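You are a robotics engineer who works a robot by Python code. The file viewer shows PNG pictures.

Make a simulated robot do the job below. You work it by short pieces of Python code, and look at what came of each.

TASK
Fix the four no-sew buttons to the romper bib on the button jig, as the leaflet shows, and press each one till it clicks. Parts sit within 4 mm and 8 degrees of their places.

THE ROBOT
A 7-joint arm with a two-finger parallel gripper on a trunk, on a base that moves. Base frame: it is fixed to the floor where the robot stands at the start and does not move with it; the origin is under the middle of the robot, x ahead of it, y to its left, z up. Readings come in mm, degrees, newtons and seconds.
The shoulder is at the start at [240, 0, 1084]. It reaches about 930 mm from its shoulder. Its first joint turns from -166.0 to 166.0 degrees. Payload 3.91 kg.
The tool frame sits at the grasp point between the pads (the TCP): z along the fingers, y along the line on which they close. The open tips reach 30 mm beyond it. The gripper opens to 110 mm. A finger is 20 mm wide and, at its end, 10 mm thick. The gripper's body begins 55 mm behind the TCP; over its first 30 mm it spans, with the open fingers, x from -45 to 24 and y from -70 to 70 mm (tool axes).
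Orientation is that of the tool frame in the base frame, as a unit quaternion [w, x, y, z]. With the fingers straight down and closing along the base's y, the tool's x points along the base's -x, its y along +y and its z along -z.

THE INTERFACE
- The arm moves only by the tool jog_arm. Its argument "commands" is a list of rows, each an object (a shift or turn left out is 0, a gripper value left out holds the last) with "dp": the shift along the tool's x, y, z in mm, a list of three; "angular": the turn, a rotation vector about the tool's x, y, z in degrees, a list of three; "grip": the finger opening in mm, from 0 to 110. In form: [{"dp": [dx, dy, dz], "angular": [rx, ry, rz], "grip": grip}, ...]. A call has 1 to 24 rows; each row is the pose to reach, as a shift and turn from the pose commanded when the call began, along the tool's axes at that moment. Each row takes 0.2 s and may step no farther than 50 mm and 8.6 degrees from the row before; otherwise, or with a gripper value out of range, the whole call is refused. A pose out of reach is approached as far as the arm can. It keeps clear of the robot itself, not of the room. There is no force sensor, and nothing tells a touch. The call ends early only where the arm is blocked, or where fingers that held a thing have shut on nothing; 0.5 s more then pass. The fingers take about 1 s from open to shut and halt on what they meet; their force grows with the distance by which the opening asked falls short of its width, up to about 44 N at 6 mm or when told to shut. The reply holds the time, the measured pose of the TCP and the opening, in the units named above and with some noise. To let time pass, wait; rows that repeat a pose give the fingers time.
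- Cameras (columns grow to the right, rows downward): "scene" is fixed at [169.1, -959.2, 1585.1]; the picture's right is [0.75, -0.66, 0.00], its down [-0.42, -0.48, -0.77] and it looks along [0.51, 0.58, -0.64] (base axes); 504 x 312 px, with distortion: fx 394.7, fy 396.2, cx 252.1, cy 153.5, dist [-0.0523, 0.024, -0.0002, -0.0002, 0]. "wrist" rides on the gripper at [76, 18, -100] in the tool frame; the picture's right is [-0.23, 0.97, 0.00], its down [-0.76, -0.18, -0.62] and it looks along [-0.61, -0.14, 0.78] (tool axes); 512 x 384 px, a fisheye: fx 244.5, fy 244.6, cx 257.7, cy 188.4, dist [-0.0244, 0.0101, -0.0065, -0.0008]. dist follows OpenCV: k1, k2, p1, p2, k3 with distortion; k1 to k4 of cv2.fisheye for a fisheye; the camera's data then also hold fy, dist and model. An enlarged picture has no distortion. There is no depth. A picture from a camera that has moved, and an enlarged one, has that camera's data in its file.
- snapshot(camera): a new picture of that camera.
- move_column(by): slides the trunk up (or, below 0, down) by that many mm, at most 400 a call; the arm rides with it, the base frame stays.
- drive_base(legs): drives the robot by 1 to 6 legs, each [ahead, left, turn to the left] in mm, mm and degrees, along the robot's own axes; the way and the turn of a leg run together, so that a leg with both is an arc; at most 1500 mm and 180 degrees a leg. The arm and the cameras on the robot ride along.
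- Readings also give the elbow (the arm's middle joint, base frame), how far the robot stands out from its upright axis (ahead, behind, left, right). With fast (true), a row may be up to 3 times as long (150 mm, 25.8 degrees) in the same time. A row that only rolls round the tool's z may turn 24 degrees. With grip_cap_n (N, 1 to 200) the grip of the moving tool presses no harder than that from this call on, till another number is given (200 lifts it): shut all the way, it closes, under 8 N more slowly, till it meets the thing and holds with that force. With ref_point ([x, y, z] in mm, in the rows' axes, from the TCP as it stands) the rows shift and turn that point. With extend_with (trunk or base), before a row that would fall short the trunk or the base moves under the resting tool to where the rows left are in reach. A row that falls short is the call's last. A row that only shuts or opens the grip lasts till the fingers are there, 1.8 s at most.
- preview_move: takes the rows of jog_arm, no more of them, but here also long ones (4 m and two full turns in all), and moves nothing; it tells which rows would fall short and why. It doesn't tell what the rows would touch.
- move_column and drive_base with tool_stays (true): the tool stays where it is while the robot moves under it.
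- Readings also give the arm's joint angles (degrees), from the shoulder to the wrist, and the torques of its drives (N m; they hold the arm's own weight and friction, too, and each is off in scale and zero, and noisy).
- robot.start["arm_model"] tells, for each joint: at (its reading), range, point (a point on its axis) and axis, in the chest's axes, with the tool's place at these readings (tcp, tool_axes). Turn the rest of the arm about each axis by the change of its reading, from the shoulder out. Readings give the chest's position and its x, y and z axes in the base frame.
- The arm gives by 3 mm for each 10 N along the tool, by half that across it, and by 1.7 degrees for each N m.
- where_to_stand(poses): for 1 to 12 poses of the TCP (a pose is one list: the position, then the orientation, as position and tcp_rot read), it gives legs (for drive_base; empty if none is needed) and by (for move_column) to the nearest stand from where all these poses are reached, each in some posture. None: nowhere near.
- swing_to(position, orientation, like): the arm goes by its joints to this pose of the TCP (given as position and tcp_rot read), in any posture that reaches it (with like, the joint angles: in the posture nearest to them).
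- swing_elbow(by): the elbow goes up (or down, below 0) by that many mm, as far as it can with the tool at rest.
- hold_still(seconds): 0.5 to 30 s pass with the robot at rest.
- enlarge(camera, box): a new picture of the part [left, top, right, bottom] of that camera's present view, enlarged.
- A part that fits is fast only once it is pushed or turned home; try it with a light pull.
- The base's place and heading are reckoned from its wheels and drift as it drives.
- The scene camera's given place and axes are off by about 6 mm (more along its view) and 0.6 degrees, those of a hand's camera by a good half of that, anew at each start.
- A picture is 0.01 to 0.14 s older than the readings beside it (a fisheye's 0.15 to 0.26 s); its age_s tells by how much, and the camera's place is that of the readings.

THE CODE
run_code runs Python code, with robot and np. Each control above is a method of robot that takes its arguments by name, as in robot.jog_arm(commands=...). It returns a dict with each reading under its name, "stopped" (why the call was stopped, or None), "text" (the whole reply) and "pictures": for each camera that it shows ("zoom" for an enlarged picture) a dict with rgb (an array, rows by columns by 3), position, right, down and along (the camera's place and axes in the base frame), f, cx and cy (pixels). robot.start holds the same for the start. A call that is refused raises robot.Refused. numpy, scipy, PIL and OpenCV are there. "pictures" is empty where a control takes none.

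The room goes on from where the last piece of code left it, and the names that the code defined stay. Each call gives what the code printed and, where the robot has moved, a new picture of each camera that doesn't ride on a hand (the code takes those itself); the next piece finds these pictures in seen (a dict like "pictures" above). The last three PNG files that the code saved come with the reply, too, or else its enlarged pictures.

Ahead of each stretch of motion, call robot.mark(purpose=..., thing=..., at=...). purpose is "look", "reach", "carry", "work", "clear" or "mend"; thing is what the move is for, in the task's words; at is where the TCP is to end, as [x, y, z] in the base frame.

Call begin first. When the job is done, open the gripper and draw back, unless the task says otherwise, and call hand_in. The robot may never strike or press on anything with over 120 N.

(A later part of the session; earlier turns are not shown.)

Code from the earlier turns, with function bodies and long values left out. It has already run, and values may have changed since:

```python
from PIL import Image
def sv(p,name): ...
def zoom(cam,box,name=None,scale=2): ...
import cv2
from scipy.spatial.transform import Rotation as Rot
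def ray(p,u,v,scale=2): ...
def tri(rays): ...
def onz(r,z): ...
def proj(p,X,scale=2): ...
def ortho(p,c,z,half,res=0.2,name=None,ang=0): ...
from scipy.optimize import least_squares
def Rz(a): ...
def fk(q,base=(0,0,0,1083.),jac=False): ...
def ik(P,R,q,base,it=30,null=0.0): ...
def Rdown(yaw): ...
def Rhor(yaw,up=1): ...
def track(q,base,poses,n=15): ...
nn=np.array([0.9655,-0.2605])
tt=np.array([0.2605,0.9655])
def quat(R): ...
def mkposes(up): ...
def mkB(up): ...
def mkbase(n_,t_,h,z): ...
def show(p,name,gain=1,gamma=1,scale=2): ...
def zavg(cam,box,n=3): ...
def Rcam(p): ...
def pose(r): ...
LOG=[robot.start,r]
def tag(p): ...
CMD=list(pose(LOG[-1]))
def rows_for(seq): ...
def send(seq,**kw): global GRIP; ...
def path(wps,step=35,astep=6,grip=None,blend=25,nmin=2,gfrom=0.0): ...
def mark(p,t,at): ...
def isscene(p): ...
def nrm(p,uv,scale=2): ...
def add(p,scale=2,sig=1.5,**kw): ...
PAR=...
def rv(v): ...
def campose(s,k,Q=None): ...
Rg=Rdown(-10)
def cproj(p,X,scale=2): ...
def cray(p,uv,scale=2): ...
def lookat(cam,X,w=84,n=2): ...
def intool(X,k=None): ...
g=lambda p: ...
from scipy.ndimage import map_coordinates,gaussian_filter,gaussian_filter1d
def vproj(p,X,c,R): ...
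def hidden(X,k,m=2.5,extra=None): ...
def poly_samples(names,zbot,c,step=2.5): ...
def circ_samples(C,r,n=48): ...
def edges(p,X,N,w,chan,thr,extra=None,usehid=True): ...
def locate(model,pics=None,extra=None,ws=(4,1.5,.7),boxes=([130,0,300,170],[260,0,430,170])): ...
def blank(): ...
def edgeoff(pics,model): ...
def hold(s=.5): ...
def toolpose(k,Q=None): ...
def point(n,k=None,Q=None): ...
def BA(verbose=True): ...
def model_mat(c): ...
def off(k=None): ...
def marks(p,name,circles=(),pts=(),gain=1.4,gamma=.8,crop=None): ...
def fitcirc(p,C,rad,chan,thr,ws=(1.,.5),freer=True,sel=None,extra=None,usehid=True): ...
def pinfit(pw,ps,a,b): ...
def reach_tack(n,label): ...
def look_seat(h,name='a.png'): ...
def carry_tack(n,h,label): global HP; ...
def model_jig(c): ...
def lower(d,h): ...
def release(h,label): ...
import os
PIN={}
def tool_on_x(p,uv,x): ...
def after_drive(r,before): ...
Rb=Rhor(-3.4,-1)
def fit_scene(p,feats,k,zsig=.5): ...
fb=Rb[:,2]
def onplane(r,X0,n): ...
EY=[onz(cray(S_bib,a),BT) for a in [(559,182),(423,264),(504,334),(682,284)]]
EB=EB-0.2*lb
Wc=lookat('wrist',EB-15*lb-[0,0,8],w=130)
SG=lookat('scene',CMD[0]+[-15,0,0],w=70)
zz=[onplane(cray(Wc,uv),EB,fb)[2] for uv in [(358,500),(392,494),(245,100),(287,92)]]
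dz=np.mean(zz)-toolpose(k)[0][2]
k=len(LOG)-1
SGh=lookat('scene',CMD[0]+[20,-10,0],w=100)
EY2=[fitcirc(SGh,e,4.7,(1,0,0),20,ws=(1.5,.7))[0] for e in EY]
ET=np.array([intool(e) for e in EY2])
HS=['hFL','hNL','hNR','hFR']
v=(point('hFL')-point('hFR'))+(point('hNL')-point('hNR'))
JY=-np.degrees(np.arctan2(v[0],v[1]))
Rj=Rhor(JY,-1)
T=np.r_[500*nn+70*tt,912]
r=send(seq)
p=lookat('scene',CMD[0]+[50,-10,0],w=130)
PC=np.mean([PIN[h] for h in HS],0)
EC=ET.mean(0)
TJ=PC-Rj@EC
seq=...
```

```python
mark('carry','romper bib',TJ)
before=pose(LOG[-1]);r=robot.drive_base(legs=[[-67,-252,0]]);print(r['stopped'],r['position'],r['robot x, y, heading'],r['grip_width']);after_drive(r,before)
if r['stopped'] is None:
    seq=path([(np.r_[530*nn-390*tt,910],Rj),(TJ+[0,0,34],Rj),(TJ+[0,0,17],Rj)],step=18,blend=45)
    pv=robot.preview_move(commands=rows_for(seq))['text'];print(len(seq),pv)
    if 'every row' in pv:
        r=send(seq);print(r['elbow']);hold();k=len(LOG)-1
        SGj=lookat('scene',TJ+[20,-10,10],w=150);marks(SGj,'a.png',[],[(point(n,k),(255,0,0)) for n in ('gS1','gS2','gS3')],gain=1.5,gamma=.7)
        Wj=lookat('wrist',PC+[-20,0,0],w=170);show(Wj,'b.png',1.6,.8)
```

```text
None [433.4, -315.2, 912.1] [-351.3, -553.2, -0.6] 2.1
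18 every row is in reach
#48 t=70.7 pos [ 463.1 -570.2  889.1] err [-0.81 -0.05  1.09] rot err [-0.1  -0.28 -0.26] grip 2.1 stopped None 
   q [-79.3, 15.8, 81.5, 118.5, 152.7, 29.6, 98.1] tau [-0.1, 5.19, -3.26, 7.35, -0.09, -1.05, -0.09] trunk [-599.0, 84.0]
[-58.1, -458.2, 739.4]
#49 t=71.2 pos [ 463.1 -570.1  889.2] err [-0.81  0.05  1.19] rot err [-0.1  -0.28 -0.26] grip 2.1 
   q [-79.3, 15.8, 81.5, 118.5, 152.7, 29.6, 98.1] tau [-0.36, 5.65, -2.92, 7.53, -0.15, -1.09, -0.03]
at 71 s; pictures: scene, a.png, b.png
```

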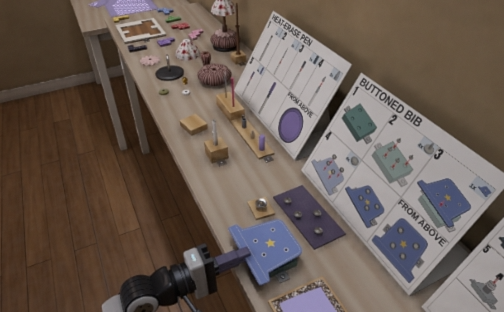

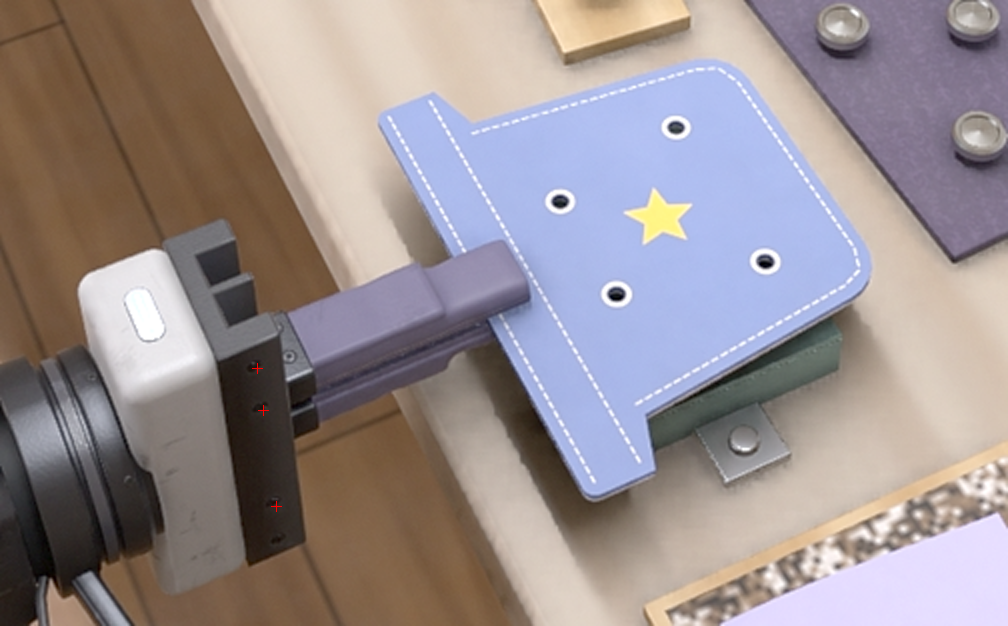

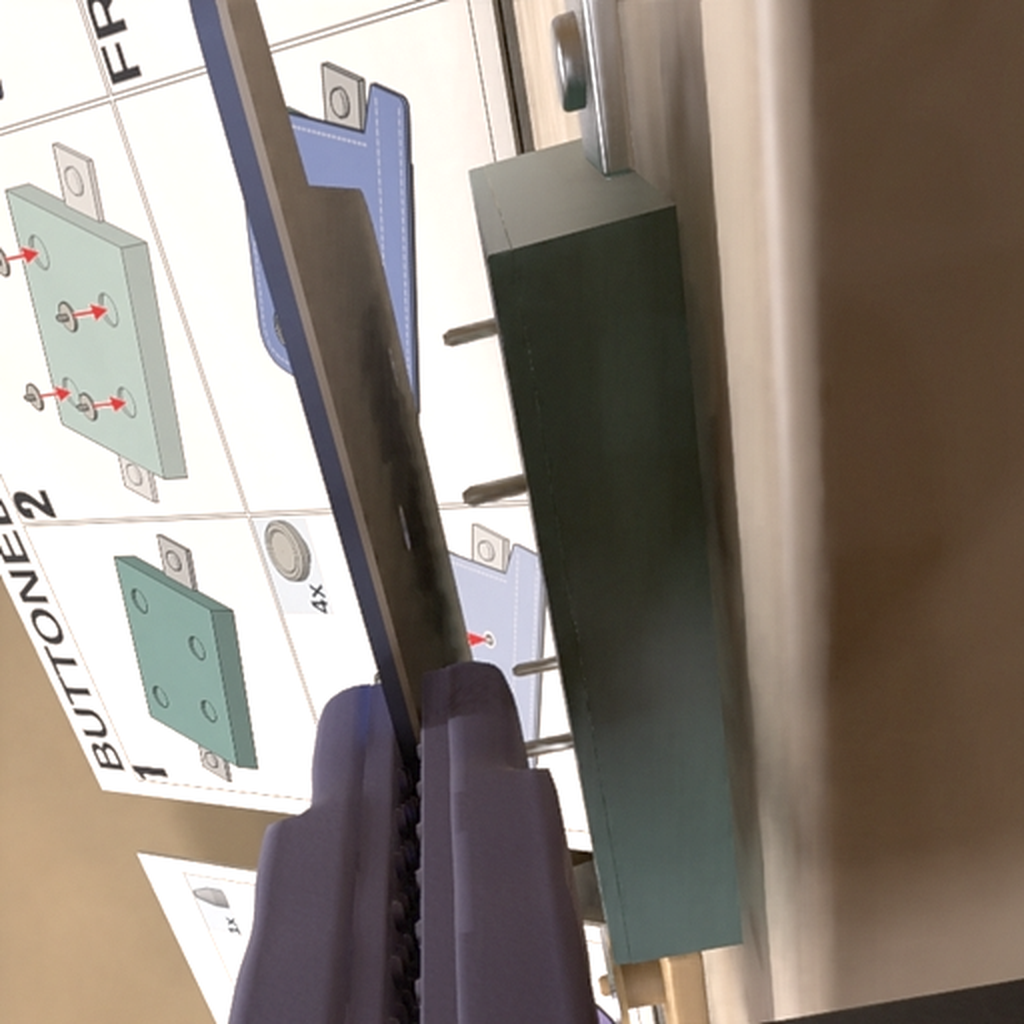

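```python
zb=PAR['zb'][0]
def bot(n): X=point(n).copy();X[2]=zb;return X
WF=[(point('jFR'),(469,171)),(point('jNR'),(489,255)),(bot('jNR'),(677,206)),(point('jNL'),(613,964)),(bot('jNL'),(742,943)),(PIN['hFR'],(443,339)),(PIN['hNR'],(462.5,497)),(PIN['hFL'],(513,671))]
def fit_both(pw,WF,ps,SF,k):
    key=('k',k)
    def res(e):
        PAR[key]=e; return np.concatenate([(cproj(pw,X)-uv)/1.5 for X,uv in WF]+[(cproj(ps,point(n,k))-uv)/1.5 for n,uv in SF.items()]+[e/np.array([6,6,1,.15,.15,.4])])
    s=least_squares(res,np.zeros(6));PAR[key]=s.x;print('corr',s.x,'res',s.fun[:-6].round(1))
fit_both(Wj,WF,SGj,dict(gS2=(254,367),gS1=(260,408),gS3=(273.5,504)),k)
P,R=toolpose(k);print('tool',P,off(),Rot.from_matrix(R@Rj.T).as_rotvec(degrees=True))
def tool_on(p,uv,ax,val):
    P,R=toolpose(p['k']);c,d=cray(p,uv);c=R.T@(c-P);d=R.T@d;return c+d*(val-c[ax])/d[ax]
print('near top',[tool_on(Wj,uv,2,13.9) for uv in [(187,0),(288,350),(375,650)]])
print('far under',[tool_on(Wj,uv,2,133.9) for uv in [(392,310),(416,410),(448,550)]])
Se=lookat('scene',PC+[0,0,10],w=70)
def eyelets(Se,z,guess):
    E=np.array([fitcirc(Se,np.r_[g_[:2],z],4.7,(1,0,0),20,ws=(1.5,.7),freer=False)[0] for g_ in guess]);return E
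E=eyelets(Se,P[2]+1.5,[P+R@e for e in ET]);print([intool(e) for e in E])
D=E-np.array([PIN[h] for h in HS]);print(D,D.mean(0));blank()
```

```text
corr [ 0.3   2.12 -0.85  0.    0.05  0.39] res [ 0.2 -1.1  0.8  0.3 -2.7  0.5  1.3  0.1 -1.9 -0.5  1.4  0.7  1.5 -0.4
  0.1  0.2  0.7 -1.   0.2 -0.5 -0.  -0.6]
tool [ 463.4  -567.98  888.35] [-0.51  2.18  0.35] [-0.09 -0.23  0.13]
near top [array([77.89, -1.39, 13.9 ]), array([51.69, -1.2 , 13.9 ]), array([21.02, -0.93, 13.9 ])]
far under [array([ 32.78,   1.34, 133.9 ]), array([ 15.16,   1.57, 133.9 ]), array([-12.57,   1.63, 133.9 ])]
[array([-30.22,  -1.08, 103.16]), array([-20.25,  -1.28,  55.16]), array([19.72, -1.26, 54.99]), array([ 29.76,  -1.05, 102.89])]
[[-0.24  2.55 11.65]
 [-0.27  2.28 11.65]
 [ 0.09  2.14 11.65]
 [ 0.38  1.96 11.65]] [-0.01  2.23 11.65]
at 71 s; pictures: z.png
```

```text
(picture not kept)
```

```python
d=np.array([0.15,-2.1,871.5-P[2]])
send(path([(CMD[0]+d*[1,1,.25],Rj),(CMD[0]+d,Rj)],step=4,blend=2));hold();k=len(LOG)-1;PAR[('k',k)]=PAR[('k',49)].copy()
Se=lookat('scene',PC+[-10,0,0],w=70);show(Se,'a.png',1.4,.8)
Wj2=lookat('wrist',PC+[-40,0,-10],w=150);show(Wj2,'b.png',1.8,.7)
E=eyelets(Se,873,[PIN[h] for h in HS]);D=E-np.array([PIN[h] for h in HS]);print(D,toolpose(k)[0])
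```

```text
#50 t=72.8 pos [ 464.9 -572.   871.6] err [0.84 0.25 0.45] rot err [-0.1  -0.28 -0.03] grip 2.1 stopped None 
   q [-81.7, 12.3, 82.8, 116.9, 149.0, 28.5, 105.1] tau [-0.49, 3.94, -2.16, 7.61, -0.28, -1.13, -0.01] trunk [-599.0, 84.0]
#51 t=73.3 pos [ 464.9 -572.1  871.6] err [0.84 0.15 0.45] rot err [-0.1  -0.28 -0.26] grip 2.1 
   q [-81.7, 12.3, 82.7, 116.9, 149.1, 28.6, 105.1] tau [-0.22, 4.71, -2.47, 7.7, -0.22, -1.04, -0.05]
[[-0.2   0.26 -5.21]
 [-0.23 -0.01 -5.21]
 [ 0.14 -0.16 -5.21]
 [ 0.42 -0.33 -5.21]] [ 465.2  -569.98  870.75]
at 73 s; pictures: scene, a.png, b.png
```

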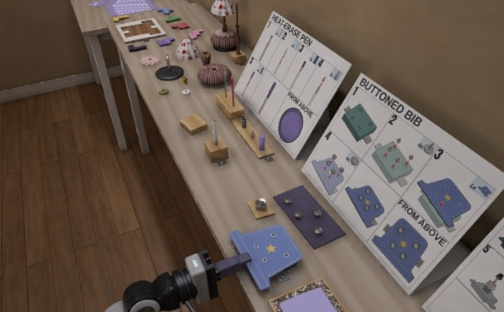

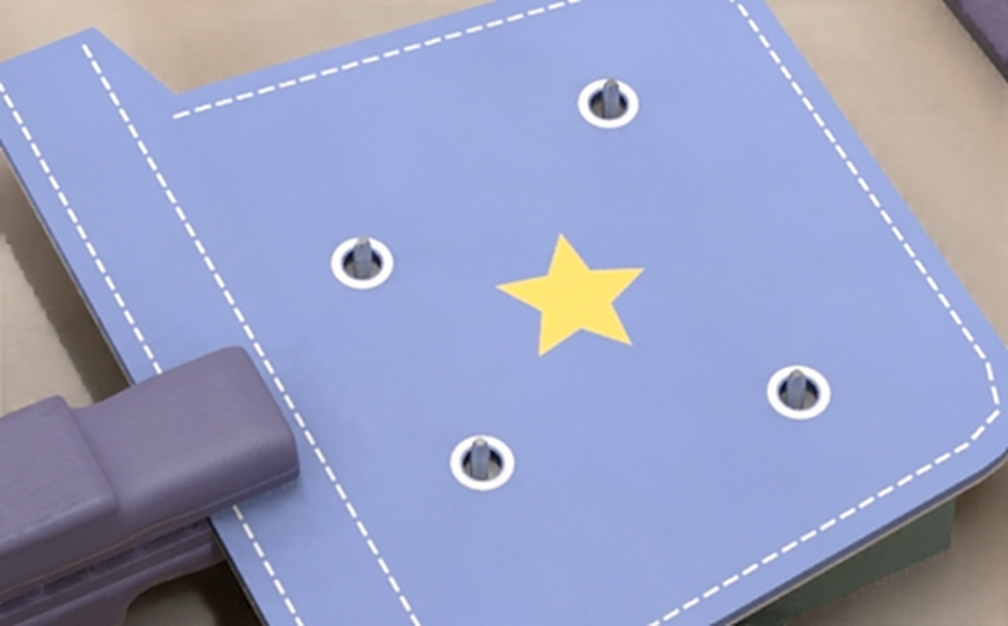

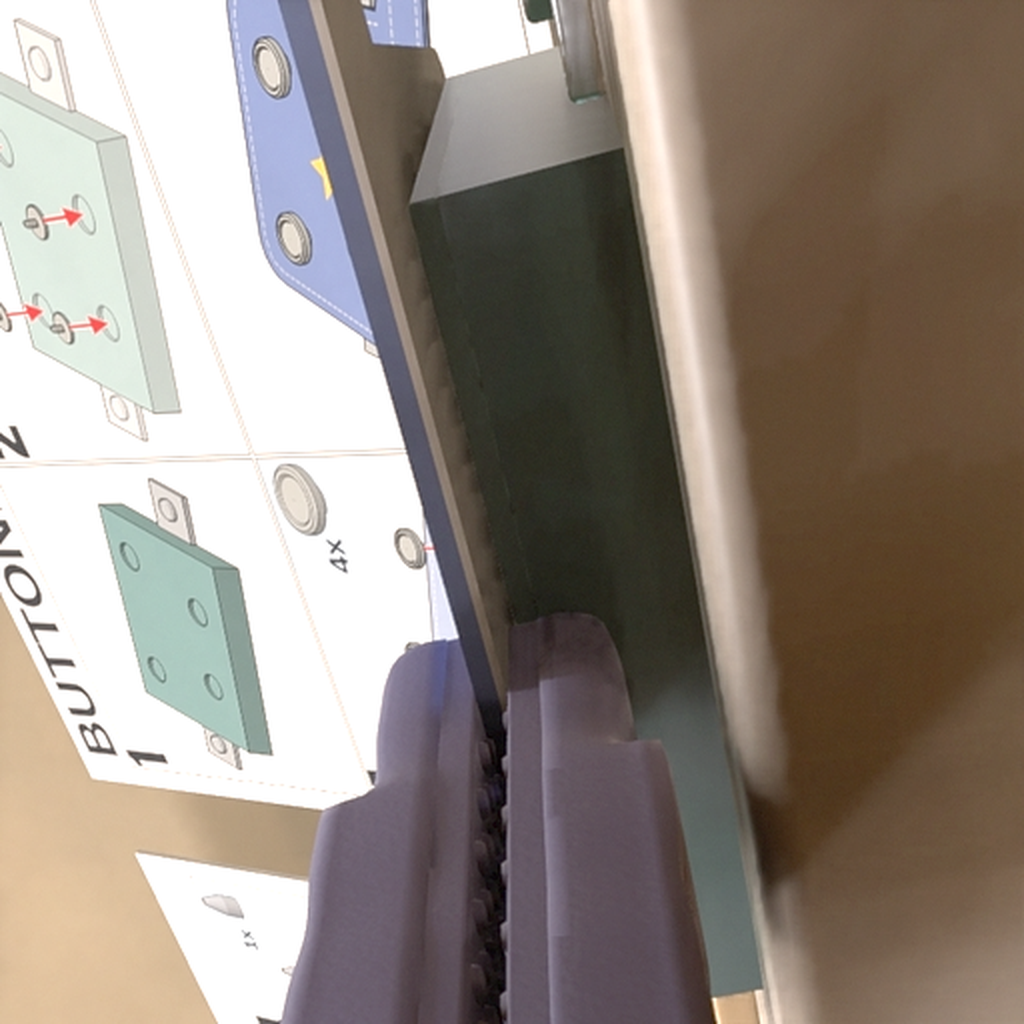

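```python
n3=np.r_[nn,0]
A=CMD[0]+[0,0,2.0]
mark('clear','romper bib',A-45*n3)
send([(CMD[0]+[0,0,.8],Rj,12),(A,Rj,12)])
print('grip',LOG[-1]['grip_width'])
if LOG[-1]['grip_width']<9: hold()
assert LOG[-1]['grip_width']>9
send(path([(A-45*n3,Rj)],step=20))
for T in [(400,-600,980),(420,-560,1000)]:
    seq=path([(T,Rg)],step=30,astep=7.5,grip=30);print(len(seq),robot.preview_move(commands=rows_for(seq))['text'])
    for a in track(LOG[-1]['joint angles'],(-351,-553,-.6,1084),[(T,Rg)],n=20): print('   ',a[0].round(0),round(a[1],1),round(a[2]),a[3].round(0))
Se=lookat('scene',PC+[-10,0,0],w=84);show(Se,'a.png',1.3,.9)
E=eyelets(Se,872.7,[PIN[h] for h in HS]);D=E-np.array([PIN[h] for h in HS]);print(D)
```

```text
#52 t=74.3 pos [ 462.8 -573.6  873.9] err [-1.26 -1.35  0.75] rot err [-0.1  -0.28 -0.26] grip 11.9 stopped None 
   q [-81.1, 12.4, 82.2, 117.1, 149.3, 28.8, 104.7] tau [-0.07, 4.79, -2.71, 7.77, -0.11, -0.96, -0.07] trunk [-599.0, 84.0]
grip 11.9
#53 t=75.7 pos [ 419.1 -562.3  873.4] err [-1.51 -1.77  0.25] rot err [-0.1  -0.28 -0.26] grip 11.9 stopped None 
   q [-110.2, 14.9, 109.8, 124.2, 148.1, 28.7, 104.0] tau [-0.2, 0.67, -2.74, 7.73, -0.17, -0.95, -0.04] trunk [-599.0, 84.0]
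18 every row is in reach
    [-45.  97.  81.  99.  82.  97. 135.] 0.0 18 [ 166. -329. 1134.]
18 every row is in reach
    [-48.  99.  81.  94.  81.  99. 142.] 0.0 16 [ 157. -320. 1144.]
[[-0.37  0.08 -5.51]
 [-0.28 -0.06 -5.51]
 [ 0.09 -0.21 -5.51]
 [ 0.25 -0.46 -5.51]]
at 76 s; pictures: scene, a.png
```

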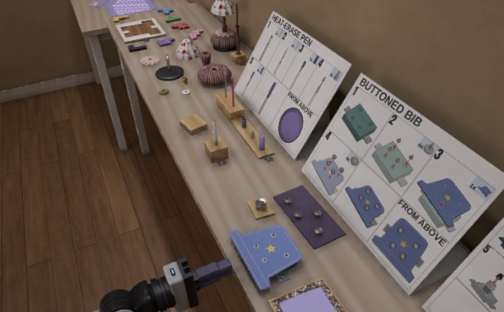

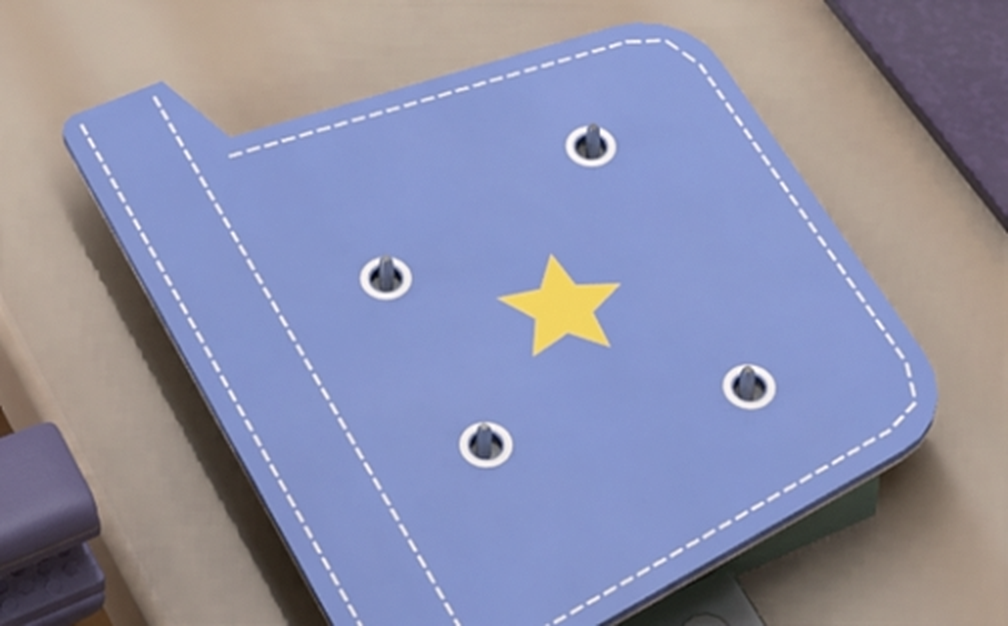

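```python
S_on=Se
mark('reach','first button cap',point('cD')+[0,0,24])
r=send(path([((400,-620,975),Rg)],step=30,astep=7.5,grip=30,gfrom=.3));print(r['elbow'])
if r['stopped'] is None and r['elbow'][2]>1000:
    hold();K_b=len(LOG)-1
    Wm=lookat('wrist',PC,w=170);show(Wm,'a.png',1.3,.8)
    before=pose(LOG[-1]);r=robot.drive_base(legs=[[240,0,0]]);print(r['stopped'],r['position'],r['robot x, y, heading'],r['grip_width']);after_drive(r,before)
    hold();locate(model_mat,ws=(8,4,1.5,.7),boxes=([150,20,320,190],[260,20,430,190]))
    Wt=lookat('wrist',point('cD'),w=100);marks(Wt,'b.png',[],[(point('cD'),(255,0,0))])
```

```text
#54 t=79.6 pos [ 399.1 -620.7  976.6] err [-0.9 -0.7  1.6] rot err [-0.12 -0.1  -0.1 ] grip 29.7 stopped None 
   q [-40.8, 87.6, 74.2, 98.5, 90.2, 105.8, 132.5] tau [-0.36, 17.65, -9.25, -0.3, -0.07, 0.12, 0.0] trunk [-599.0, 84.0]
[183.8, -346.4, 1081.7]
#55 t=80.1 pos [ 399.2 -620.5  976.3] err [-0.8 -0.5  1.3] rot err [-0.13 -0.22  0.02] grip 29.7 
   q [-40.9, 87.5, 74.2, 98.5, 90.3, 105.7, 132.5] tau [-0.5, 16.98, -9.54, 0.11, -0.04, 0.02, -0.02]
None [635.8, -620.0, 975.7] [-118.0, -553.2, -0.2] 29.7
#57 t=82.7 pos [ 636.1 -620.   976.1] err [-0.5 -0.5  1.7] rot err [-0.13 -0.22  0.02] grip 29.7 
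   q [-40.9, 87.5, 74.2, 98.5, 90.3, 105.7, 132.5] tau [-0.41, 17.35, -9.43, -0.1, -0.06, 0.07, -0.03]
  located [ 635.98 -619.04  974.54] vs cmd [-0.62  0.46  0.14] corr [-0.12  0.96 -1.56  0.   -0.01  0.03] n 120 mad 0.09 sd [0.16 0.13 0.14]
at 83 s; pictures: scene, a.png, b.png
```

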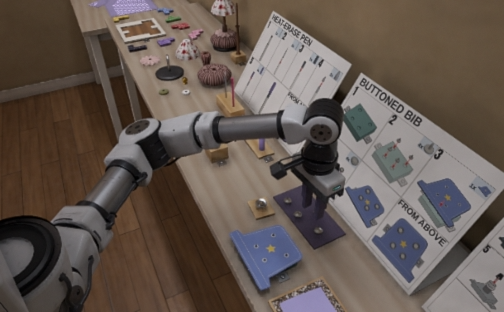

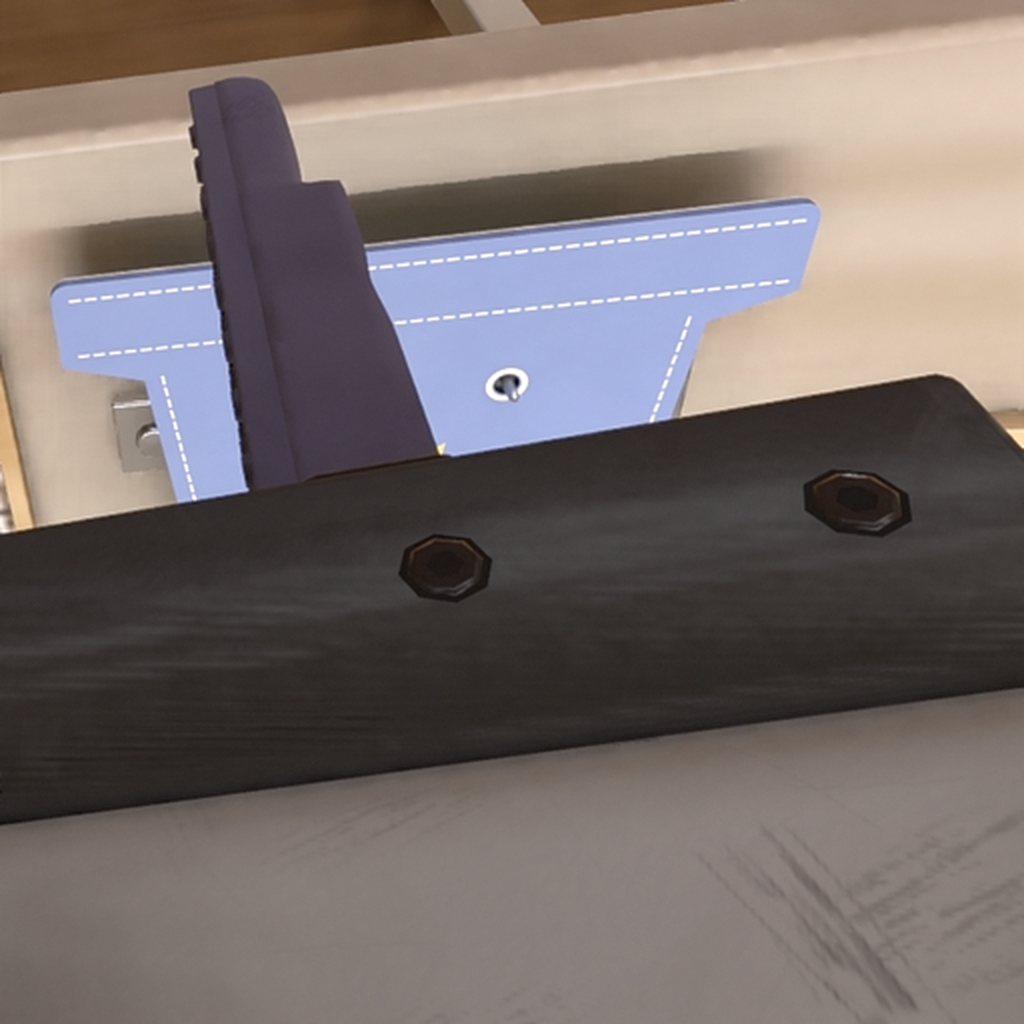

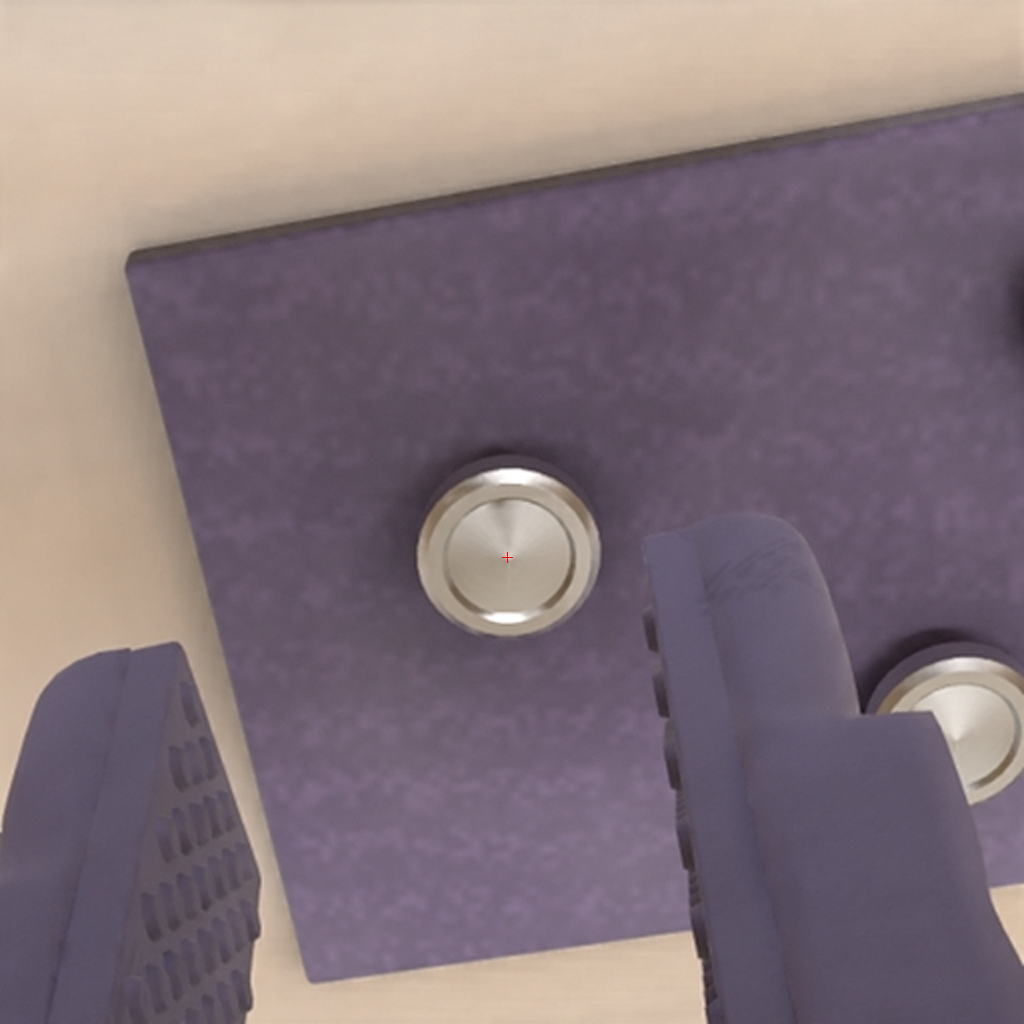

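```python
k=len(LOG)-1;BZ=872.7
tiles=[];PW={}
for h in ('hFL','hFR'):
    p=lookat('wrist',PIN[h]);PW[h]=p;u,v=cproj(p,PIN[h]).astype(int);u=np.clip(u,150,874);v=np.clip(v,150,874);p['o']=(u-150,v-150)
    marks(p,'t.png',[],[(PIN[h],(255,0,0))],crop=(u-150,v-150,u+150,v+150),gain=1.1);tiles.append(np.array(Image.open('t.png')))
    C=fitcirc(p,np.r_[PIN[h][:2],BZ],4.7,(1,0,0),20,ws=(1.2,.6));print(h,C,E[HS.index(h)],tri([cray(p,cproj(p,C[0])),cray(S_on,cproj(S_on,E[HS.index(h)]))]))
os.remove('t.png');Image.fromarray(np.hstack(tiles)).save('a.png')
Sc=lookat('scene',point('cD'),w=56,n=4);u,v=cproj(Sc,point('cD'),1).astype(int)
a=(np.clip(Sc['rgb'][v-45:v+55,u-55:u+55]/255*2.2,0,1)**.7*255).astype('u1');a=cv2.resize(a,None,fx=6,fy=6,interpolation=cv2.INTER_CUBIC)
for dz,rad,col in ((-9.05,4.5,(255,0,0)),(-4,9.5,(0,255,0)),(-.5,9.5,(255,255,0))):
    for X in circ_samples(point('cD')+[0,0,dz],rad,24)[0]: cv2.circle(a,tuple((cproj(Sc,X,6)-6*np.array([u-55,v-45])).round().astype(int).tolist()),1,col,-1)
Image.fromarray(a).save('b.png')
for h,uv in zip(HS,[(594,126),(387,258),(484,424),(749,367)]): print(h,onz(cray(S_on,uv),PIN[h][2])-PIN[h])
```

```text
hFL (array([ 570.98, -569.14,  872.7 ]), np.float64(4.659870529311555), 90, np.float64(0.013425464146587629)) [ 570.75 -568.95  872.7 ] (array([ 570.89, -569.02,  872.61]), array([0.15, 0.15]))
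hFR (array([ 554.82, -626.75,  872.7 ]), np.float64(4.660462553920301), 90, np.float64(0.008177957553066939)) [ 554.42 -626.63  872.7 ] (array([ 554.67, -626.66,  872.51]), array([0.19, 0.19]))
hFL [ 0.19 -0.1   0.  ]
hNL [ 0.1  -0.09 -0.  ]
hNR [0.07 0.24 0.  ]
hFR [ 0.18 -0.22  0.  ]
at 83 s; pictures: a.png, b.png
```

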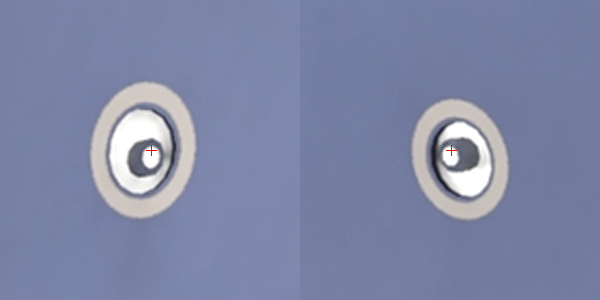

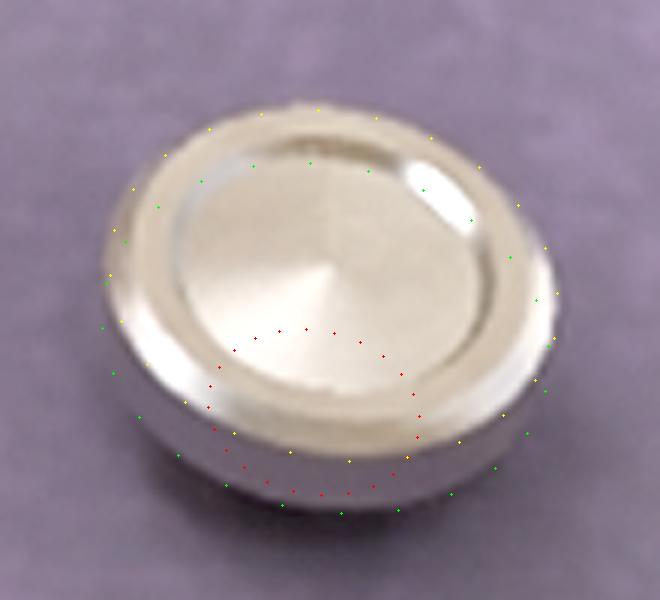

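```python
BZ=872.6
CP=np.array([0,0,23.5]);OFFM=off()
def reach_cap(n,label,wps):
    T=point(n)-Rg@CP-OFFM
    mark('reach',label,T)
    send(path([(w,Rg) for w in wps]+[(T+[0,0,48],Rg),(T,Rg)],step=26,blend=22))
    hold();locate(model_mat,boxes=([70,0,270,200],[240,0,440,200]));print('cap in tool',intool(point(n)))
    Wt=lookat('wrist',point(n),w=110);marks(Wt,'a.png',[],[(point(n),(255,0,0))],crop=(150,250,900,750));return Wt
Wt=reach_cap('cD','first button cap',[])
```

```text
#58 t=84.1 pos [ 666.2 -624.2  887.9] err [ 2.95 -0.8   1.22] rot err [-0.13 -0.22  0.02] grip 29.7 stopped None 
   q [-40.0, 86.9, 86.8, 94.0, 93.0, 93.1, 135.9] tau [-0.7, 17.87, -9.74, 0.24, 0.03, -0.02, -0.06] trunk [-602.0, 80.0]
#59 t=84.6 pos [ 666.3 -624.1  887.8] err [ 3.05 -0.7   1.12] rot err [-0.13 -0.22  0.02] grip 29.7 
   q [-40.0, 86.9, 86.8, 94.0, 93.0, 93.1, 135.9] tau [-0.19, 17.76, -9.5, -0.09, -0.03, 0.01, -0.01]
  located [ 666.52 -623.07  887.3 ] vs cmd [3.27 0.33 0.62] corr [ 0.22  1.03 -0.5  -0.   -0.01  0.26] n 39 mad 0.09 sd [2.96 0.72 0.14]
cap in tool [ 3.96 -0.49 23.97]
at 85 s; pictures: scene, a.png
```

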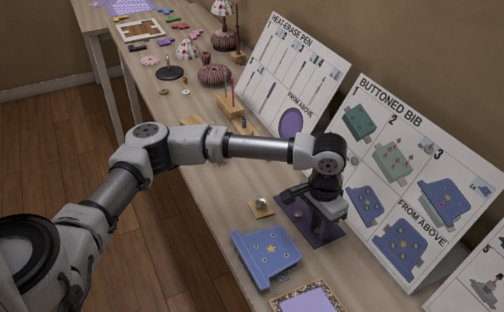

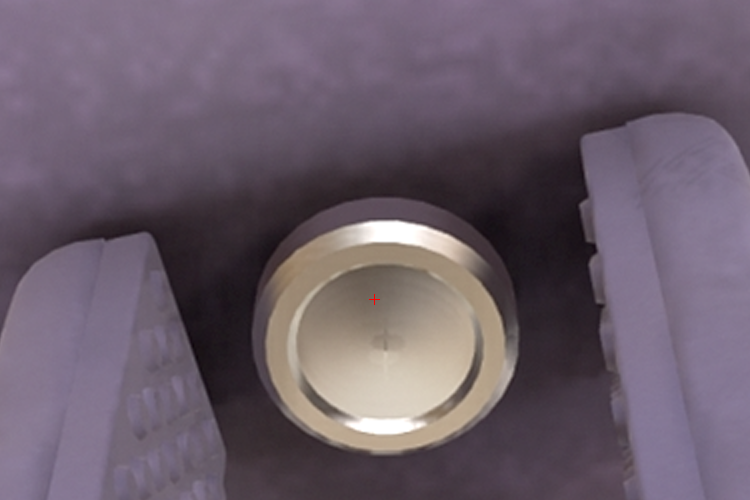

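```python
print(tool_on(Wt,(535,593),2,23.95))
def locate(model,pics=None,extra=None,ws=(3,1.5,.7),boxes=([130,0,300,170],[260,0,430,170]),prior=(0,.3,.2),rs=.06):
    k=len(LOG)-1 if pics is None else pics[0]['k']
    pics=pics or [tag(zavg('wrist',list(b),1)) for b in boxes]; key=('k',k)
    e0=np.r_[LOG[k]['cmd'][0]+prior-pose(LOG[k])[0],0,0,0]; PAR.setdefault(key,e0.copy())
    for w in ws:
        D=[]
        for p in pics:
            for X,N,ch,thr in model(campose(False,k)[0]):
                i,uv=edges(p,X,N,w,ch,thr,extra)
                if len(i): D.append((p,X[i],N[i],uv))
        def res(e):
            c,R=campose(False,k,{**PAR,key:e});out=[]
            for p,X,N,uv in D:
                a=vproj(p,X,c,R);t=vproj(p,X+np.cross(N,[0,0,.5]),c,R)-a;t/=np.linalg.norm(t,axis=1)[:,None]
                x=((uv-a)[:,0]*t[:,1]-(uv-a)[:,1]*t[:,0])/.5; out.append(np.sign(x)*np.sqrt(np.log1p(x*x)))
            return np.concatenate(out+[(e-e0)/np.array([2,2,4,rs,rs,.2])])
        s=least_squares(res,PAR[key]); PAR[key]=s.x
    sd=np.sqrt(np.diag(np.linalg.inv(s.jac.T@s.jac)))
    print('  located',toolpose(k)[0],'vs cmd',off(k),'rot',s.x[3:],'n',len(s.fun)-6,'mad %.2f'%(.5*np.median(abs(s.fun))),'sd',sd[:3])
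    return pics
send([(CMD[0],Rg,0)],grip_cap_n=200);hold()
locate(model_mat,boxes=([70,0,270,200],[240,0,440,200]))
CZ=intool(point('cD'))[2];print('CZ',CZ)
CB=[218,120,302,204]
Wc=tag(zavg('wrist',CB,2));show(Wc,'a.png',1.3,.8)
```

```text
[ 0.4  -0.57 23.95]
#60 t=85.4 pos [ 666.3 -624.1  887.7] err [ 3.05 -0.7   1.02] rot err [-0.13 -0.22  0.02] grip 17.7 stopped None 
   q [-40.0, 86.9, 86.8, 94.0, 93.0, 93.1, 135.9] tau [-0.35, 17.79, -9.72, 0.03, -0.06, 0.05, -0.02] trunk [-602.0, 80.0]
#61 t=85.9 pos [ 666.3 -624.1  887.7] err [ 3.05 -0.7   1.02] rot err [-0.13 -0.22  0.02] grip 17.7 
   q [-40.0, 86.9, 86.8, 94.0, 93.0, 93.1, 135.9] tau [-0.39, 18.03, -9.71, 0.07, -0.05, 0.05, -0.02]
  located [ 663.44 -622.3   887.19] vs cmd [0.19 1.1  0.51] rot [-0.   -0.02  0.21] n 37 mad 0.09 sd [1.95 0.48 0.15]
CZ 23.870441749806268
at 86 s; pictures: scene, a.png
```

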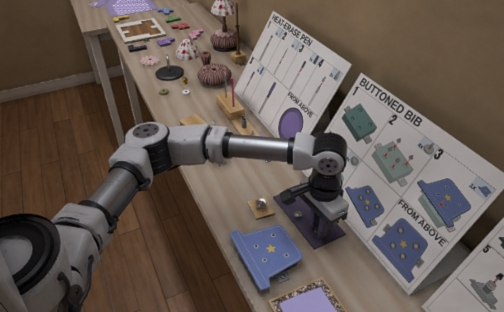

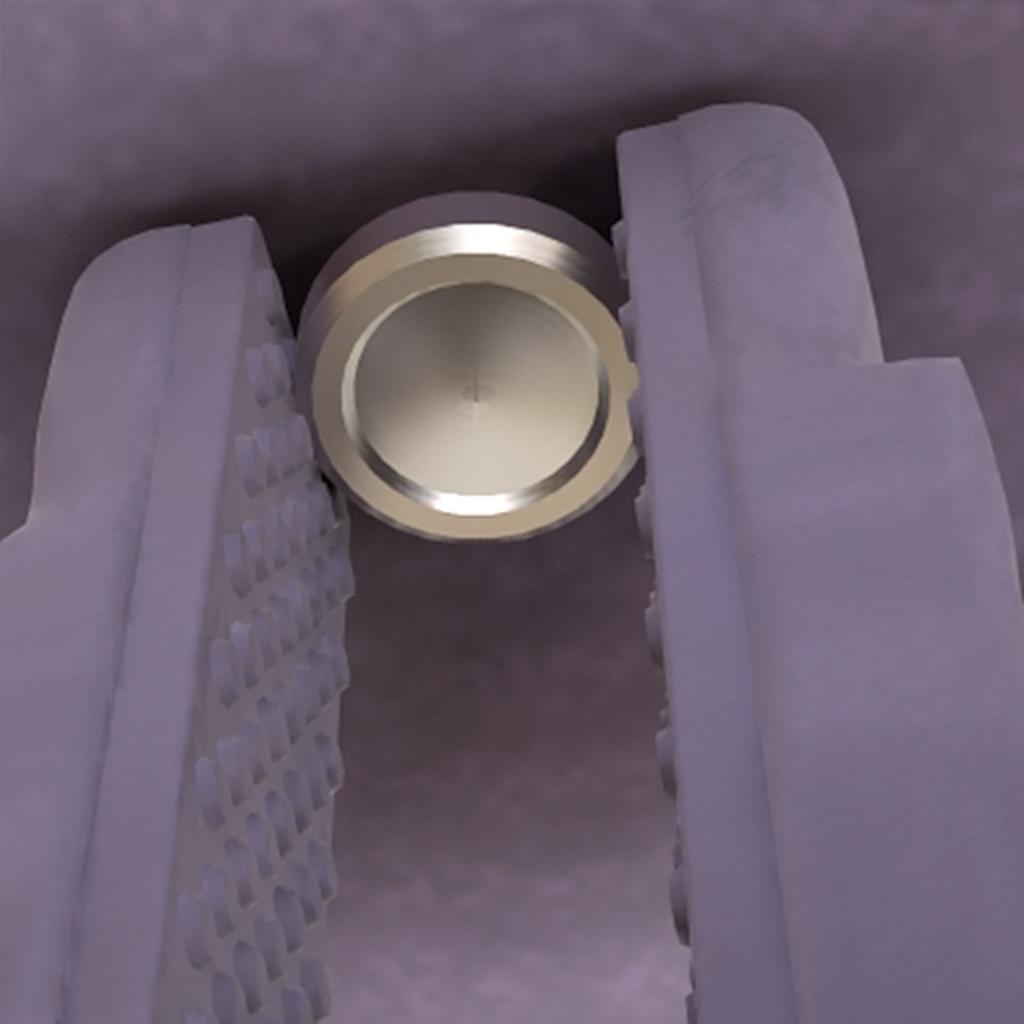

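```python
HC=tool_on(Wc,(476,397),2,CZ);print(HC);Wc0=Wc;HC0=HC.copy()
EYE={h:np.r_[e[:2],BZ] for h,e in zip(HS,eyelets(S_on,BZ,[PIN[h] for h in HS]))};OPEN=list(HS)
def model_eye(c): return [circ_samples(EYE[h],4.66,40)+((1,0,0),15) for h in OPEN]
CAPBOX=[((-10,-10,22),(10,10,29)),((-5,-5,22),(5,5,33))]
OFFJ=np.array([0,.5,.4]);CH=9.05
T=PIN['hFR']-Rg@(HC+[0,0,CH])+[0,0,20]-OFFJ
mark('carry','first button cap',T-[0,0,24])
send(path([(CMD[0]+[0,0,56],Rg),(T+[0,0,16],Rg),(T,Rg)],step=24,blend=28));hold()
BB=([90,10,290,210],[240,10,440,210])
PB=locate(model_eye,boxes=([200,20,350,170],[280,20,430,170]),extra=CAPBOX,ws=(2.5,1.2,.6))
Wc=tag(zavg('wrist',CB,2));print('cap shift',cv2.phaseCorrelate(g(Wc0)[130:270,160:310],g(Wc)[130:270,160:310]))
def pintiles(hs,name='a.png'):
    tiles=[]
    for h in hs:
        p=lookat('wrist',PIN[h]);PW[h]=p;u,v=cproj(p,PIN[h]).astype(int);u=np.clip(u,120,904);v=np.clip(v,120,904);p['o']=(u-120,v-120)
        marks(p,'t.png',[(PIN[h],1.,(255,0,0)),(EYE[h],4.66,(0,255,0))],[],crop=(u-120,v-120,u+120,v+120),gain=1.3);tiles.append(np.array(Image.open('t.png')))
    os.remove('t.png');Image.fromarray(np.hstack(tiles)).save(name)
pintiles(HS);show(Wc,'b.png',1.3,.8,scale=1)
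```

```text
[-0.07 -0.09 23.87]
#62 t=88.1 pos [ 554.2 -628.1  932.4] err [ 0.08 -1.54  1.67] rot err [-0.13 -0.22  0.02] grip 17.7 stopped None 
   q [-48.9, 90.0, 82.0, 116.7, 86.6, 96.9, 121.6] tau [-0.01, 14.28, -9.02, -0.49, 0.04, -0.04, -0.06] trunk [-602.0, 80.0]
#63 t=88.6 pos [ 554.3 -628.4  932.3] err [ 0.18 -1.84  1.57] rot err [-0.13 -0.22  0.02] grip 17.7 
   q [-48.9, 90.0, 82.0, 116.7, 86.6, 96.9, 121.6] tau [-0.25, 14.77, -9.27, -0.89, -0.06, 0.06, -0.01]
  located [ 553.76 -626.43  931.65] vs cmd [-0.36  0.13  0.92] rot [ 0.05 -0.04 -0.01] n 224 mad 0.08 sd [0.06 0.06 0.08]
cap shift ((0.10464647123447435, -0.058496807087138336), 0.5374716250984757)
at 89 s; pictures: scene, a.png, b.png
```

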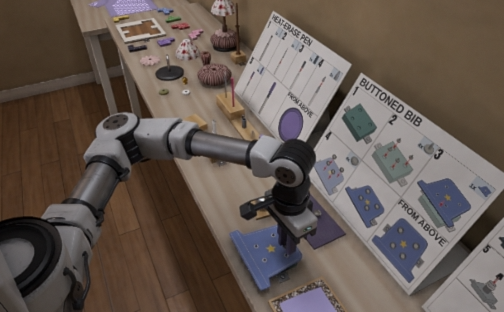

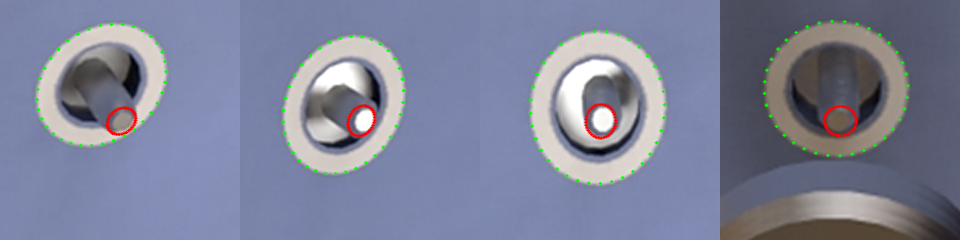

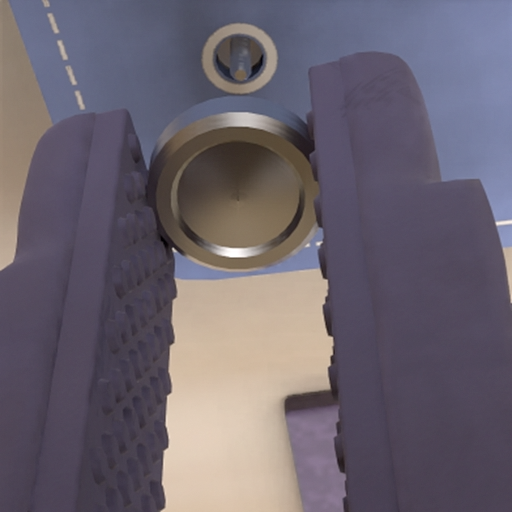

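```python
k=len(LOG)-1
for h,uv in zip(HS,[(120.5,121.5),(365-240,120),(603-480,120),(839-720,120.5)]):
    X=onz(cray(PW[h],np.add(uv,PW[h]['o'])),PIN[h][2]);print(h,X-PIN[h]);PIN[h]=X
    EYE[h]=fitcirc(PW[h],EYE[h],4.66,(1,0,0),15,ws=(.5,),extra=CAPBOX)[0]
fB=(EYE['hFL']+EYE['hFR']-EYE['hNL']-EYE['hNR']);fB/=np.linalg.norm(fB);lB=np.array([-fB[1],fB[0],0]);OB=(EYE['hNL']+EYE['hNR'])/2-40.8*fB
FX=[];FN=[]
for (a0,a1,b0,b1) in [(50,80,-15,15),(17,23,-50,0),(17,23,0,50),(30,70,52,59),(70,105,48,56),(30,70,-59,-52),(70,105,-56,-48)]:
    p=lookat('wrist',OB+fB*(a0+a1)/2+lB*(b0+b1)/2,w=100)
    I=gaussian_filter(p['rgb'][...,0],1.);ed=cv2.Canny(np.clip(I,0,255).astype('u1'),25,50);gy,gx=np.gradient(I);vs,us=np.nonzero(ed)
    X=[];N=[]
    for u,v in list(zip(us,vs))[::3]:
        x=onz(cray(p,(u,v),1),BZ);a,b=(x-OB)@fB,(x-OB)@lB
        if a0<a<a1 and b0<b<b1 and (abs(b)<45 or a<25 or abs(abs(b)-(58-(a-27)*.094))<1.8):
            gg=np.array([gx[v,u],gy[v,u]]);n_=onz(cray(p,np.array([u,v])-gg/np.linalg.norm(gg),1),BZ)-x;X.append(x);N.append(n_/np.linalg.norm(n_))
    if X:
        X=np.array(X);N=np.array(N);i,uv=edges(p,X,N,.4,(1,0,0),20,CAPBOX)
        FX+=[onz(cray(p,u,1),BZ) for u in uv];FN+=list(N[i]);print(len(i),end=' ')
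FX=np.array(FX);FN=np.array(FN)
DONE=[]
def model_bib(c):
    m=np.ones(len(FX),bool)
    for h in DONE:
        s=(PIN[h][2]+2-c[2])/(BZ-c[2]);m&=np.linalg.norm((c+(FX-c)*s-PIN[h])[:,:2],axis=1)>13
    return model_eye(c)+[(FX[m],FN[m],(1,0,0),15)]
def caperr(h,**kw):
    locate(model_bib,boxes=([130,30,290,190],[260,30,420,190]),extra=CAPBOX,ws=(1.5,.8,.5),**kw)
    P,R=toolpose(len(LOG)-1);e=P+R@(HC+[0,0,CH])-PIN[h];print('  cap foot - pin tip',e,' foot over bib %.2f'%(e[2]+PIN[h][2]-BZ));return e
e=caperr('hFR')
d=-e+[0,0,1.5]
send(path([(CMD[0]+d*[1,1,.5],Rg),(CMD[0]+d,Rg)],step=8));hold();OPEN.remove('hFR');e=caperr('hFR');blank()
```

```text
hFL [ 0.05 -0.04  0.  ]
hNL [0.1  0.29 0.  ]
hNR [0.03 0.18 0.  ]
hFR [-0.03 -0.06  0.  ]
192 179 161 126 104 147 77   located [ 553.83 -626.34  931.72] vs cmd [-0.29  0.22  0.99] rot [ 0. -0. -0.] n 1319 mad 0.08 sd [0.03 0.03 0.03]
  cap foot - pin tip [-0.13 -0.3  20.6 ]  foot over bib 26.20
#64 t=89.8 pos [ 555.4 -626.6  912.2] err [ 1.15 -0.33  0.57] rot err [-0.13 -0.22  0.02] grip 17.7 stopped None 
   q [-49.1, 88.7, 84.3, 117.1, 88.8, 95.4, 121.7] tau [-0.36, 14.33, -8.96, -0.61, 0.03, -0.03, 0.01] trunk [-602.0, 80.0]
#65 t=90.3 pos [ 555.4 -626.6  912.1] err [ 1.15 -0.33  0.47] rot err [-0.13 -0.22  0.02] grip 17.7 
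   q [-49.1, 88.7, 84.3, 117.0, 88.8, 95.4, 121.7] tau [-0.19, 14.96, -9.24, -0.5, -0.08, 0.06, -0.01]
  located [ 553.91 -626.22  911.68] vs cmd [-0.34  0.05  0.05] rot [-0.01 -0.03 -0.01] n 1227 mad 0.08 sd [0.02 0.02 0.03]
  cap foot - pin tip [-0.03 -0.18  0.55]  foot over bib 6.16
at 90 s; pictures: scene, z.png
```

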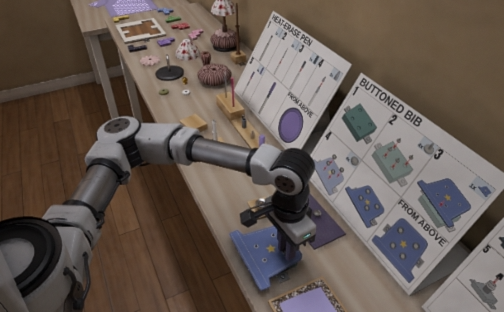

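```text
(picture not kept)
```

```python
def capslip():
    p=tag(zavg('wrist',CB,2));k=p['k'];P,R=toolpose(k)
    X,N=circ_samples(np.zeros(3),1,8)
    I=lambda q:np.hypot(*np.gradient(gaussian_filter(np.log(g(q)+8),1.))).astype('f4')
    m=cv2.matchTemplate(I(p)[90:310,140:330],I(Wc0)[120:275,170:300],cv2.TM_CCOEFF_NORMED);m=cv2.resize(m,None,fx=8,fy=8,interpolation=cv2.INTER_CUBIC)
    v,u=np.unravel_index(m.argmax(),m.shape);s=np.array([(u+.5)/8-.5-30,(v+.5)/8-.5-30]);print('  cap shift px',s,'ncc %.2f'%m.max(),'~slip up %.2f mm'%(s[1]/4.75));return p
mark('work','first button cap',CMD[0]-[0,0,6.2])
Z0=CMD[0][2]-6.16
send(path([(CMD[0]+[0,.15,-.5],Rg),(CMD[0]+[0,.15,-7.2],Rg)],step=2.5,blend=.5));hold();e=caperr('hFR',prior=(-.3,0,1));p=capslip();print('over',Z0-CMD[0][2])
Sc=lookat('scene',PIN['hFR'],w=56);show(Sc,'a.png',1.6,.8,scale=1)
```

```text
#66 t=91.5 pos [ 555.4 -627.1  906. ] err [ 1.15 -0.98  1.57] rot err [-0.13 -0.22  0.02] grip 17.7 stopped None 
   q [-49.1, 88.3, 85.0, 117.1, 89.5, 94.9, 121.8] tau [-0.37, 13.96, -7.93, -0.47, -0.05, 0.0, -0.01] trunk [-602.0, 80.0]
#67 t=92.0 pos [ 555.4 -627.1  906.1] err [ 1.15 -0.98  1.67] rot err [-0.14 -0.33  0.02] grip 17.7 
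   q [-49.1, 88.3, 85.0, 117.1, 89.4, 94.9, 121.8] tau [-0.35, 14.16, -8.12, -0.34, -0.07, 0.06, -0.02]
  located [ 554.07 -626.26  906.04] vs cmd [-0.18 -0.14  1.61] rot [-0.04 -0.   -0.02] n 1213 mad 0.08 sd [0.02 0.02 0.03]
  cap foot - pin tip [ 0.18 -0.24 -5.09]  foot over bib 0.52
  cap shift px [-0.06  0.19] ncc 0.88 ~slip up 0.04 mm
over 1.0400000000000773
at 92 s; pictures: scene, a.png
```

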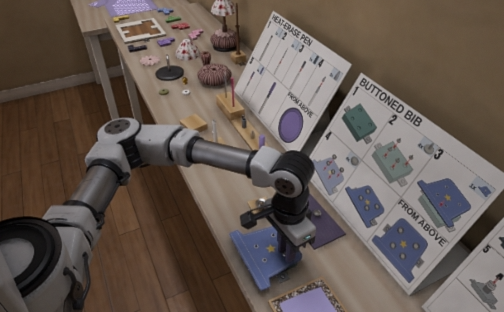

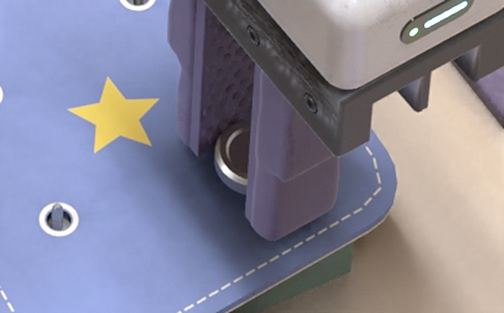

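```python
send(path([(CMD[0]+[0,0,-6],Rg)],step=3));hold();e=caperr('hFR',prior=(-.3,0,7));p=capslip();print('over',Z0-CMD[0][2])
Sc=lookat('scene',PIN['hFR'],w=56);show(Sc,'a.png',1.6,.8,scale=1);show(p,'b.png',1.5,.8,scale=1)
```

```text
#68 t=93.0 pos [ 554.7 -628.7  904.5] err [ 0.45 -2.58  6.07] rot err [-0.27 -0.44  0.02] grip 17.7 stopped None 
   q [-49.2, 88.2, 85.2, 117.1, 89.7, 94.7, 121.8] tau [0.03, 11.7, -3.93, -0.4, -0.11, 0.04, -0.03] trunk [-602.0, 80.0]
#69 t=93.5 pos [ 554.7 -628.7  904.4] err [ 0.45 -2.58  5.97] rot err [-0.27 -0.44  0.02] grip 17.7 
   q [-49.2, 88.2, 85.2, 117.1, 89.7, 94.8, 121.8] tau [-0.15, 11.87, -4.09, -0.19, -0.1, -0.01, -0.02]
  located [ 553.93 -626.02  905.09] vs cmd [-0.32  0.1   6.66] rot [ 0.02 -0.01 -0.  ] n 1211 mad 0.07 sd [0.02 0.02 0.03]
  cap foot - pin tip [ 0.1  -0.04 -6.04]  foot over bib -0.43
  cap shift px [-0.06  0.19] ncc 0.88 ~slip up 0.04 mm
over 7.040000000000077
at 94 s; pictures: scene, a.png, b.png
```

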